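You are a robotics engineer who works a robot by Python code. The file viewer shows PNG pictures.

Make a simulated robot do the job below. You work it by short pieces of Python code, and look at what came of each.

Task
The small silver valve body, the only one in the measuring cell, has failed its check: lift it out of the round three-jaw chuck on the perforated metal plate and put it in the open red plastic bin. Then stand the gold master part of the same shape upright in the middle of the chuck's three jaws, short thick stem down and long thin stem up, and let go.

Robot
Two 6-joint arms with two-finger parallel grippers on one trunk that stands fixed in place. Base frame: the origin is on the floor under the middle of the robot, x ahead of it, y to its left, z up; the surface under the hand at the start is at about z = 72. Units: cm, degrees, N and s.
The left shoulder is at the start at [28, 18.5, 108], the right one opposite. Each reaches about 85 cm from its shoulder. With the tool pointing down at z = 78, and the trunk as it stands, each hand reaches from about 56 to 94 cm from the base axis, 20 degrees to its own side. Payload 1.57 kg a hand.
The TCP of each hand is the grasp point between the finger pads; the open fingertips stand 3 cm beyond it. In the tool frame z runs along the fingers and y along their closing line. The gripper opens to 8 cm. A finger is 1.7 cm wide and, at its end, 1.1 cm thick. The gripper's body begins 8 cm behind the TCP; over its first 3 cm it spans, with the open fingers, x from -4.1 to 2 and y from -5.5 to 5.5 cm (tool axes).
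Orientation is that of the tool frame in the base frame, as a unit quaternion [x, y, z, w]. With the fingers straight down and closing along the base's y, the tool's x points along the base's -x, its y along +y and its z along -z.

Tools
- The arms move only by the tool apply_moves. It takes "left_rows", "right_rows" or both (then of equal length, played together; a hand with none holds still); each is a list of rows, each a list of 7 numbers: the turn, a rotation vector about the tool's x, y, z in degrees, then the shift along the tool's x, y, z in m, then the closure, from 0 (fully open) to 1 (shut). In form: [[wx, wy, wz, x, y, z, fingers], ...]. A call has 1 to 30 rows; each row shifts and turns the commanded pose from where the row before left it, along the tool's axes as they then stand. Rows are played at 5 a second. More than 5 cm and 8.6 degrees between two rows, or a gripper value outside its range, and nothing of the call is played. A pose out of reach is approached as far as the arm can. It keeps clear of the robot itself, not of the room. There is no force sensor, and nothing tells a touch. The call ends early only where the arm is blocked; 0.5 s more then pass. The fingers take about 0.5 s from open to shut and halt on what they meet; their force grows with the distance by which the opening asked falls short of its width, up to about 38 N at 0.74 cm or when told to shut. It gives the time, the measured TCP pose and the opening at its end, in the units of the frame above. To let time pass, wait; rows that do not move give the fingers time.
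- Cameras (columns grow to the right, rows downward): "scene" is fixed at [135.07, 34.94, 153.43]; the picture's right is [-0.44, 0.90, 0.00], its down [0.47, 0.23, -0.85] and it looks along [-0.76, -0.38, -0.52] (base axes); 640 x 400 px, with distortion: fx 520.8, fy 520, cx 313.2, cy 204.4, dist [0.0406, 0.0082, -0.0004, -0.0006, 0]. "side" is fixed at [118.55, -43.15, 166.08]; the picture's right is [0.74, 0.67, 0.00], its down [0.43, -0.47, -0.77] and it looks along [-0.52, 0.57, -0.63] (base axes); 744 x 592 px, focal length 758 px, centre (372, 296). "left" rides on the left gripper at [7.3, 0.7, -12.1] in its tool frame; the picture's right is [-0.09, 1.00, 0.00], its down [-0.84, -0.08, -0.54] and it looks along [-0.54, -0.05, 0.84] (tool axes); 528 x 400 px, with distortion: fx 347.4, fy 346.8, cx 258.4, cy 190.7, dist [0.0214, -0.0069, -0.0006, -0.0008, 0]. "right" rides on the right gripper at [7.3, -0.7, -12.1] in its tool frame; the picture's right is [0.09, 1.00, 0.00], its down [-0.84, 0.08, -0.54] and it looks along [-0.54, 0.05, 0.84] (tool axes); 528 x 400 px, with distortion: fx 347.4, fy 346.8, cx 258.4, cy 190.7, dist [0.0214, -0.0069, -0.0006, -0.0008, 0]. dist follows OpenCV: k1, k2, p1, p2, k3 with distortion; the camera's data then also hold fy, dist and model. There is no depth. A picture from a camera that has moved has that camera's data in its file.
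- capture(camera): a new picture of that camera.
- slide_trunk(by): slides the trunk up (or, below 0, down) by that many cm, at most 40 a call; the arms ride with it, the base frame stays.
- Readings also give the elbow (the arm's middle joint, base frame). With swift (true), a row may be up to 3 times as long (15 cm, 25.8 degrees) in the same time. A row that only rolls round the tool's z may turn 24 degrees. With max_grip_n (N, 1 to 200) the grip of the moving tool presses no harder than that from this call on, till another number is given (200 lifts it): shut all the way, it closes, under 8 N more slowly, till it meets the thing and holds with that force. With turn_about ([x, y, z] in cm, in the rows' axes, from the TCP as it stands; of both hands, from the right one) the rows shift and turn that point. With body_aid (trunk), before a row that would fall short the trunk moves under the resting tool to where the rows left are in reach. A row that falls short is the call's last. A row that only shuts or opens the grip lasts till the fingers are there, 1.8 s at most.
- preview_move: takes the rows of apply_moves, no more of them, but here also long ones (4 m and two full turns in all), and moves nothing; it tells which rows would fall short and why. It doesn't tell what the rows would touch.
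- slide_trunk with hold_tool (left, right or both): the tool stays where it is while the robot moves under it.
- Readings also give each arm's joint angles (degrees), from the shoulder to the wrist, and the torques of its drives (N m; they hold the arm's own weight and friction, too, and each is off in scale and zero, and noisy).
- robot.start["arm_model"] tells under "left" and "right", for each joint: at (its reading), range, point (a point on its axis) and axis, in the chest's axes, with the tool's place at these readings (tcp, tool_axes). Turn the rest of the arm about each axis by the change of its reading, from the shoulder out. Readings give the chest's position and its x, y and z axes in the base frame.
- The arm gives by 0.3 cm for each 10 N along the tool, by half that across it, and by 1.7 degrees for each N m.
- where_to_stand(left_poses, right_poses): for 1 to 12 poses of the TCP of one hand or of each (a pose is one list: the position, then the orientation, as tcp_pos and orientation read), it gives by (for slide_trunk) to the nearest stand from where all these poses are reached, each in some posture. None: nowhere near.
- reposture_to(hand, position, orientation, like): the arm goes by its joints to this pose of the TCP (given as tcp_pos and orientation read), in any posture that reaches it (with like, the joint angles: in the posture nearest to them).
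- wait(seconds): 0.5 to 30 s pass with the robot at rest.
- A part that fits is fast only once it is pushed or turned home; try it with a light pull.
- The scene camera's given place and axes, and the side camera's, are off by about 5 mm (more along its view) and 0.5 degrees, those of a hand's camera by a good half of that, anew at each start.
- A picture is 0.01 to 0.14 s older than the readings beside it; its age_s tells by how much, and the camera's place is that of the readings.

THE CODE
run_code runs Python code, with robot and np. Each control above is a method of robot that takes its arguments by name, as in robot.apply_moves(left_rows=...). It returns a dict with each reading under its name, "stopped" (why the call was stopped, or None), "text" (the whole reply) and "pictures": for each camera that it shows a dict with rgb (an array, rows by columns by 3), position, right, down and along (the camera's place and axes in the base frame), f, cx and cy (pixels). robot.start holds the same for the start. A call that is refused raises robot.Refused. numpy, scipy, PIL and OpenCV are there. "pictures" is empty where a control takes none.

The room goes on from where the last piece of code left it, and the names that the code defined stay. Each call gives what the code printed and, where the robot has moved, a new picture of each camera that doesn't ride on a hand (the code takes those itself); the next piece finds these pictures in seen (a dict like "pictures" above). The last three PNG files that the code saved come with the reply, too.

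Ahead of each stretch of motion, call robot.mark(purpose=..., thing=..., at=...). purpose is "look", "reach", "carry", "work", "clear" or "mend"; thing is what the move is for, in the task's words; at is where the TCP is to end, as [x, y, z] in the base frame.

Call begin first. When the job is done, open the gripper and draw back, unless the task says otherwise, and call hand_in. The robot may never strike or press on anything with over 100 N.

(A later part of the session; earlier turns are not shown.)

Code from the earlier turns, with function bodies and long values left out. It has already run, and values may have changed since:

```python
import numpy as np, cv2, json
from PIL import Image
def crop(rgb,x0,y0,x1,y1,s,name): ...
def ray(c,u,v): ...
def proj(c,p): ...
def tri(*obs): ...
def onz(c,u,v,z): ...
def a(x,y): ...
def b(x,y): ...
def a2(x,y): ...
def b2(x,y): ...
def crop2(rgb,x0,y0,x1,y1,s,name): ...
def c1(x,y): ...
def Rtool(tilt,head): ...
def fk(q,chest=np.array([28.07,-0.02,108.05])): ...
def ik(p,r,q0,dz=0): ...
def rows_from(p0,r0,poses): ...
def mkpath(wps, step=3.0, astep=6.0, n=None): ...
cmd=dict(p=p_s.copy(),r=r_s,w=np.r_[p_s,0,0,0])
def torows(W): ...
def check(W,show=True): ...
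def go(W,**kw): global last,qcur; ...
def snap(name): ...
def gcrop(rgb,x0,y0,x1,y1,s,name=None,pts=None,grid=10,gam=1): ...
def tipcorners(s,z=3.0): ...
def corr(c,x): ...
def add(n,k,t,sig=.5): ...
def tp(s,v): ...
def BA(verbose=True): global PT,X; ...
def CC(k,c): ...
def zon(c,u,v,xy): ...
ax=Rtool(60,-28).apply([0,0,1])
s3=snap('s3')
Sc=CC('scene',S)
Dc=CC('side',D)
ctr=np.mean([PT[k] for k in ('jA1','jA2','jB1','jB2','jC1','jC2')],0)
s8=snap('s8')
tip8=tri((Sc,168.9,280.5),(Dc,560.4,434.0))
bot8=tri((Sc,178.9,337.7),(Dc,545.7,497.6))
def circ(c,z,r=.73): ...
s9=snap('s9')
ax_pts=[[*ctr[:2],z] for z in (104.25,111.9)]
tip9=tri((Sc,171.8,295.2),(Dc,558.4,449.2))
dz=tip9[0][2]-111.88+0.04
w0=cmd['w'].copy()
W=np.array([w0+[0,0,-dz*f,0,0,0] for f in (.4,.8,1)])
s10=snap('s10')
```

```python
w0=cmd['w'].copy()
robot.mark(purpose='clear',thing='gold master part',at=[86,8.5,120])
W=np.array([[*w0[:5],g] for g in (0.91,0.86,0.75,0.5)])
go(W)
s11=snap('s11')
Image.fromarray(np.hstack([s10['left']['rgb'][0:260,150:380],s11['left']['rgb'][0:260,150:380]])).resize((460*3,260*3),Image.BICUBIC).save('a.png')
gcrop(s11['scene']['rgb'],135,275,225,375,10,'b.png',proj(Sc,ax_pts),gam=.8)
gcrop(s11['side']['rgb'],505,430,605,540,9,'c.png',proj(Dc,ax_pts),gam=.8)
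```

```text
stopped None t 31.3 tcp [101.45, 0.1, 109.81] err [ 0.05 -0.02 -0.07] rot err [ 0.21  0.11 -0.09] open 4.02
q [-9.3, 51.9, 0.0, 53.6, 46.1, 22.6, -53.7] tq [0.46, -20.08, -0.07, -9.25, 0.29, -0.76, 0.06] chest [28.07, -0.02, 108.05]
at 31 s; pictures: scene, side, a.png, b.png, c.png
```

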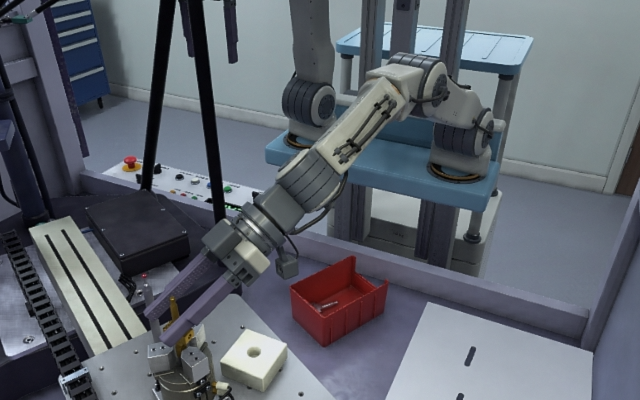

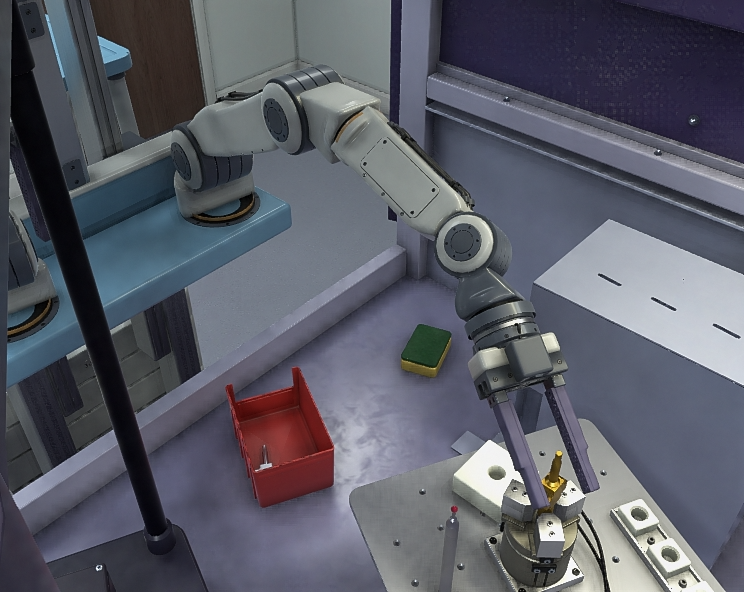

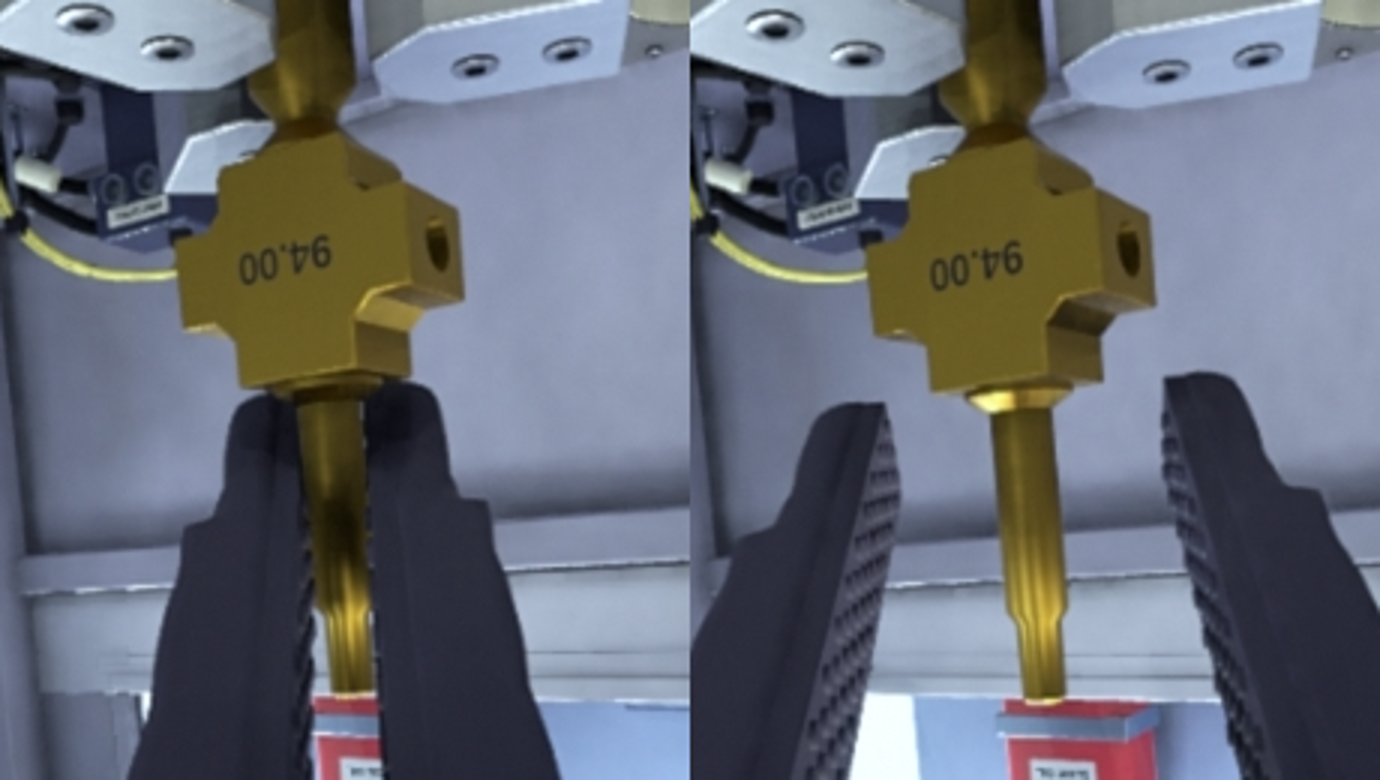

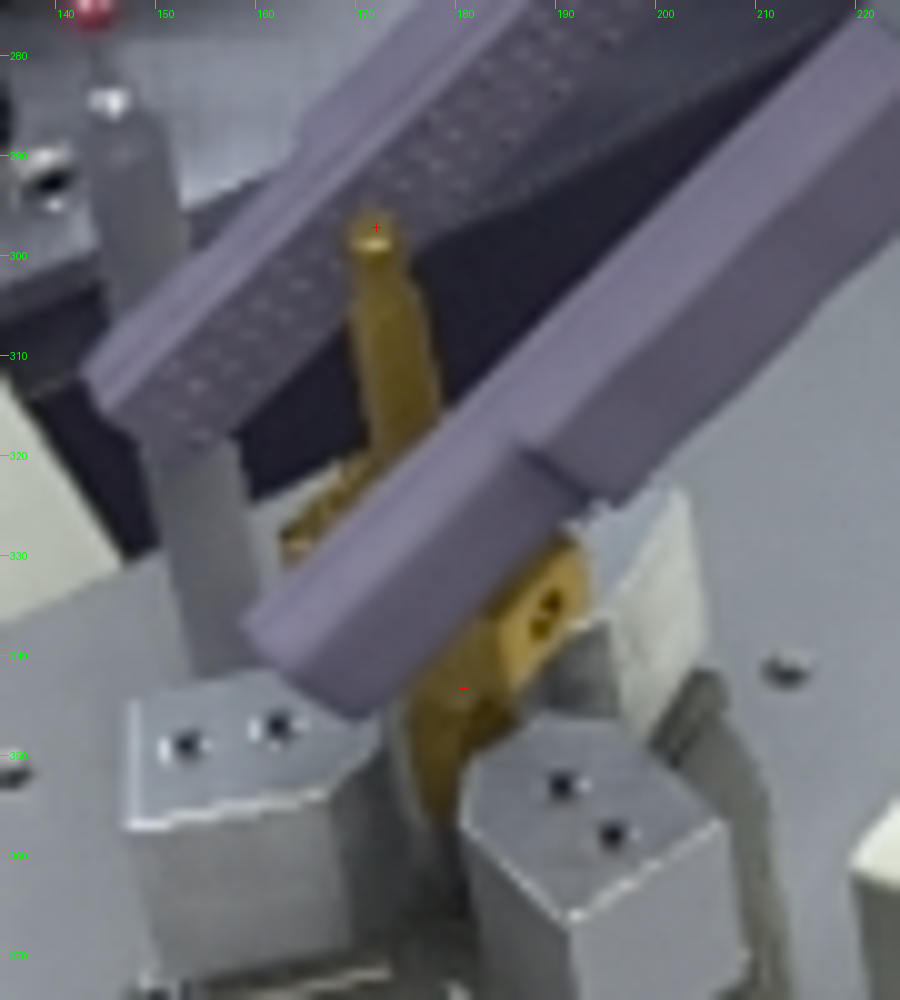

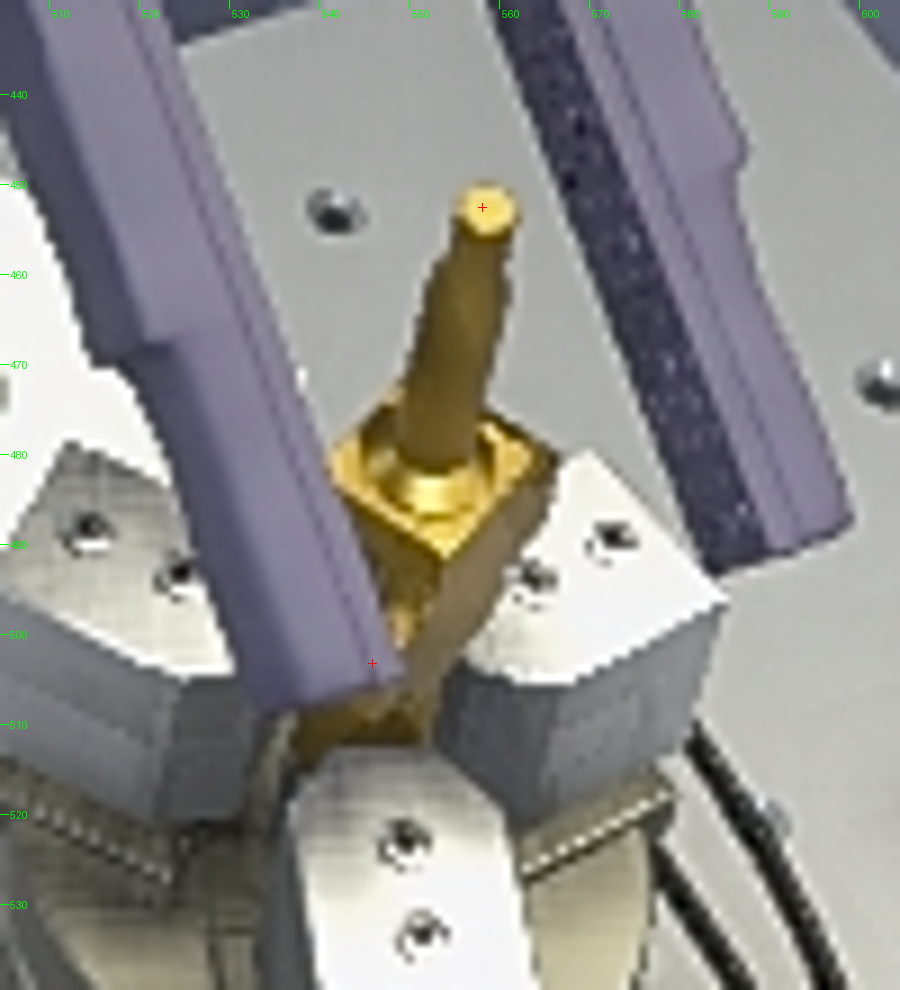

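```python
w0=cmd['w'].copy()
E=[80,11,122]
W=mkpath([w0,[*(w0[:3]-6*ax),59,-28,.45],[*E,42,-24,0]],step=3.0)
check(W,False)
robot.mark(purpose='clear',thing='gold master part',at=E)
go(W)
s12=snap('s12')
crop2(s12['left']['rgb'],0,0,528,400,2,'a.png')
gcrop(s12['scene']['rgb'],120,245,400,400,4,'b.png',proj(Sc,ax_pts),gam=.8,grid=20)
gcrop(s12['side']['rgb'],440,420,620,592,6,'c.png',proj(Dc,ax_pts),gam=.8,grid=20)
```

```text
13 max step 2.5909579078140648 2.9273093477299383
every row is in reach
stopped None t 34.3 tcp [80.17, 11.1, 122.19] err [0.17 0.1  0.19] rot err [-0.05  0.21  0.1 ] open 7.92
q [-1.8, 9.7, 0.0, 89.1, 21.5, 43.6, -32.7] tq [0.75, -11.43, -0.08, -9.12, 0.15, -0.73, 0.08] chest [28.07, -0.02, 108.05]
at 34 s; pictures: scene, side, a.png, b.png, c.png
```

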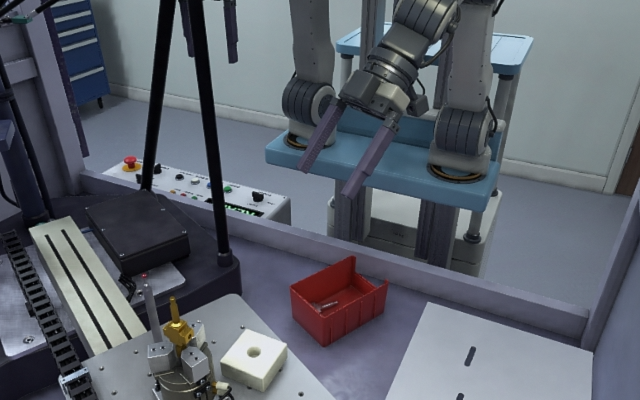

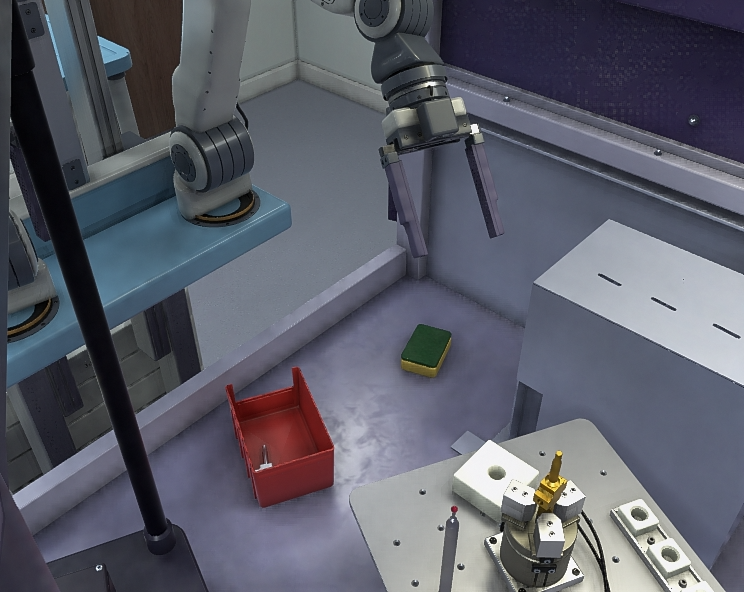

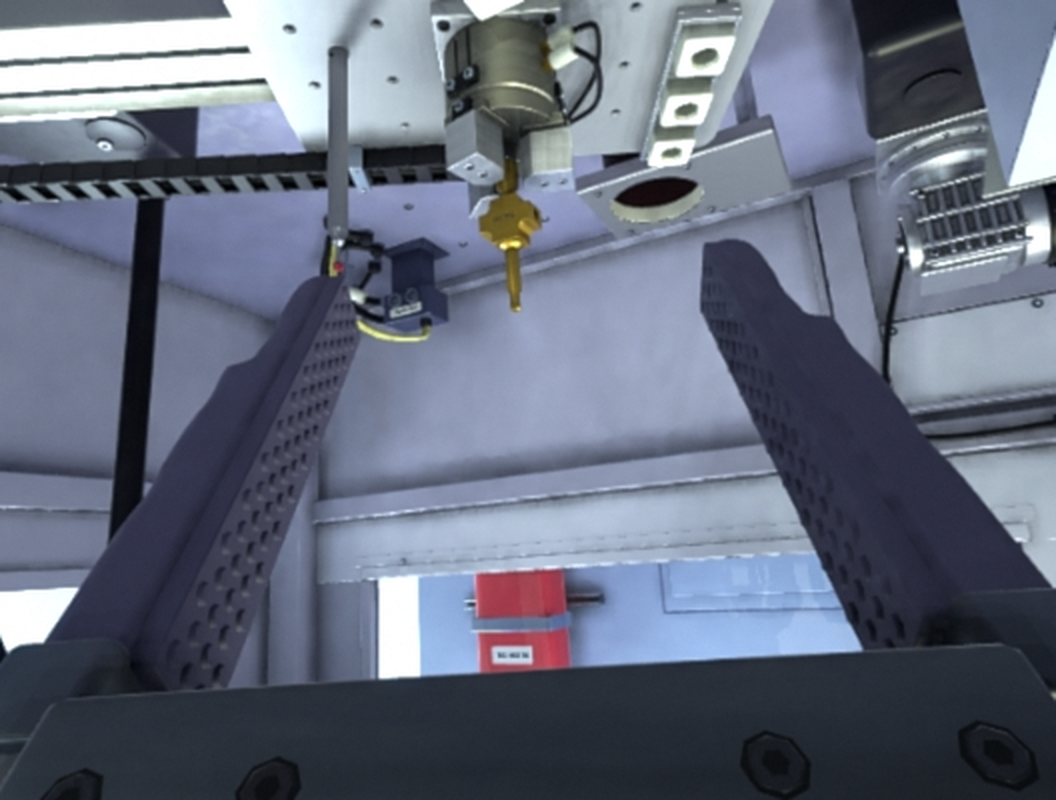

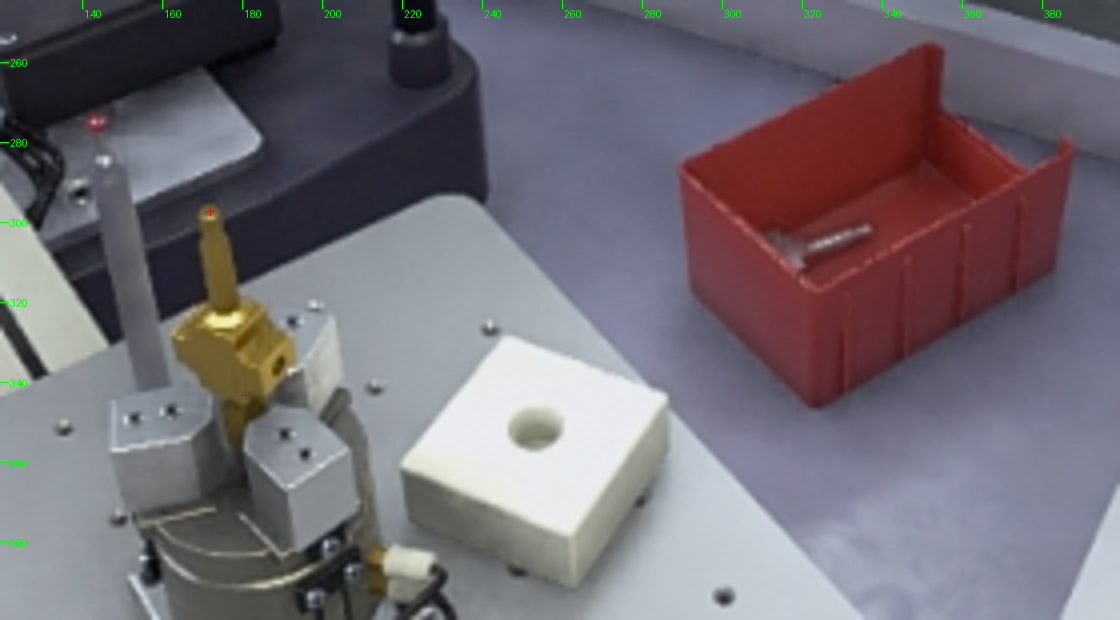

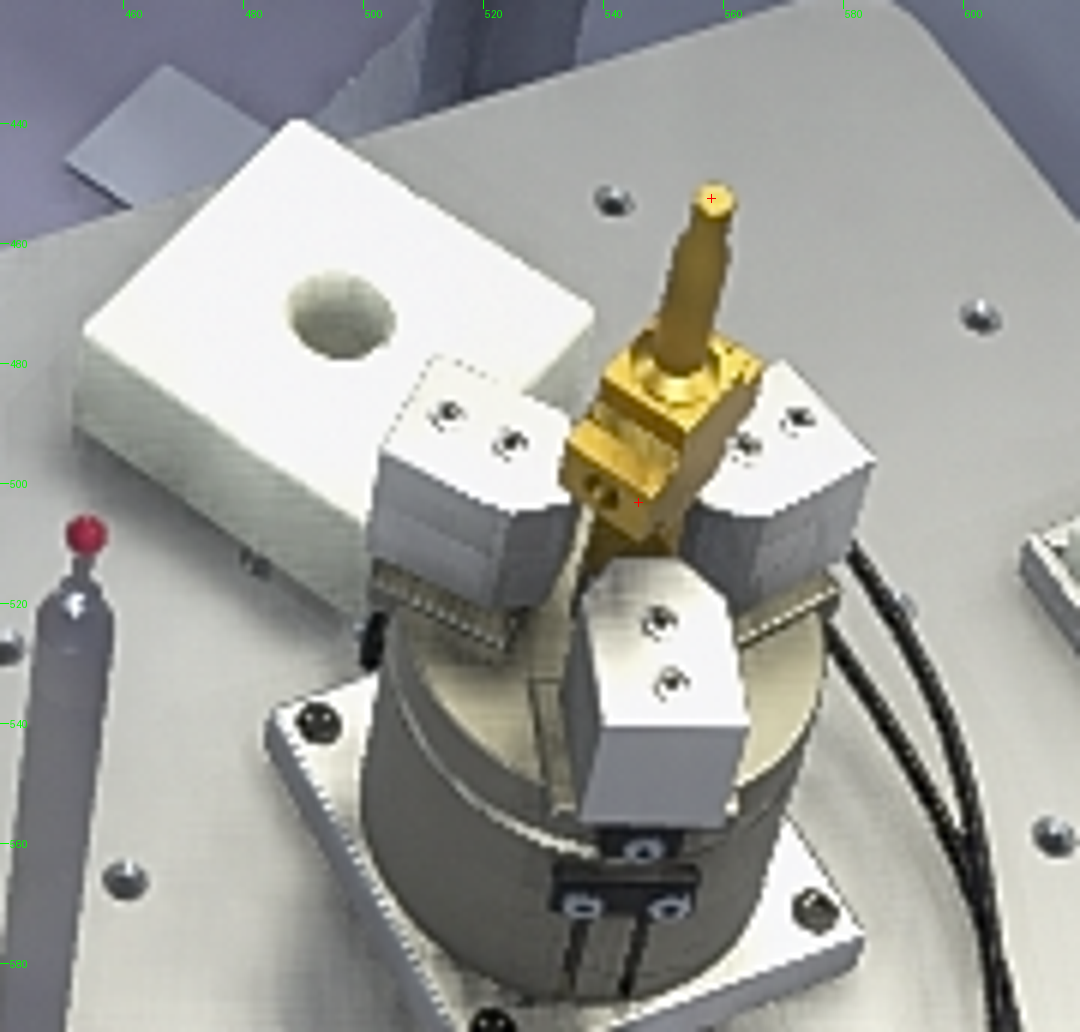

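Request:
hand_in()

```text
Handed in.
```

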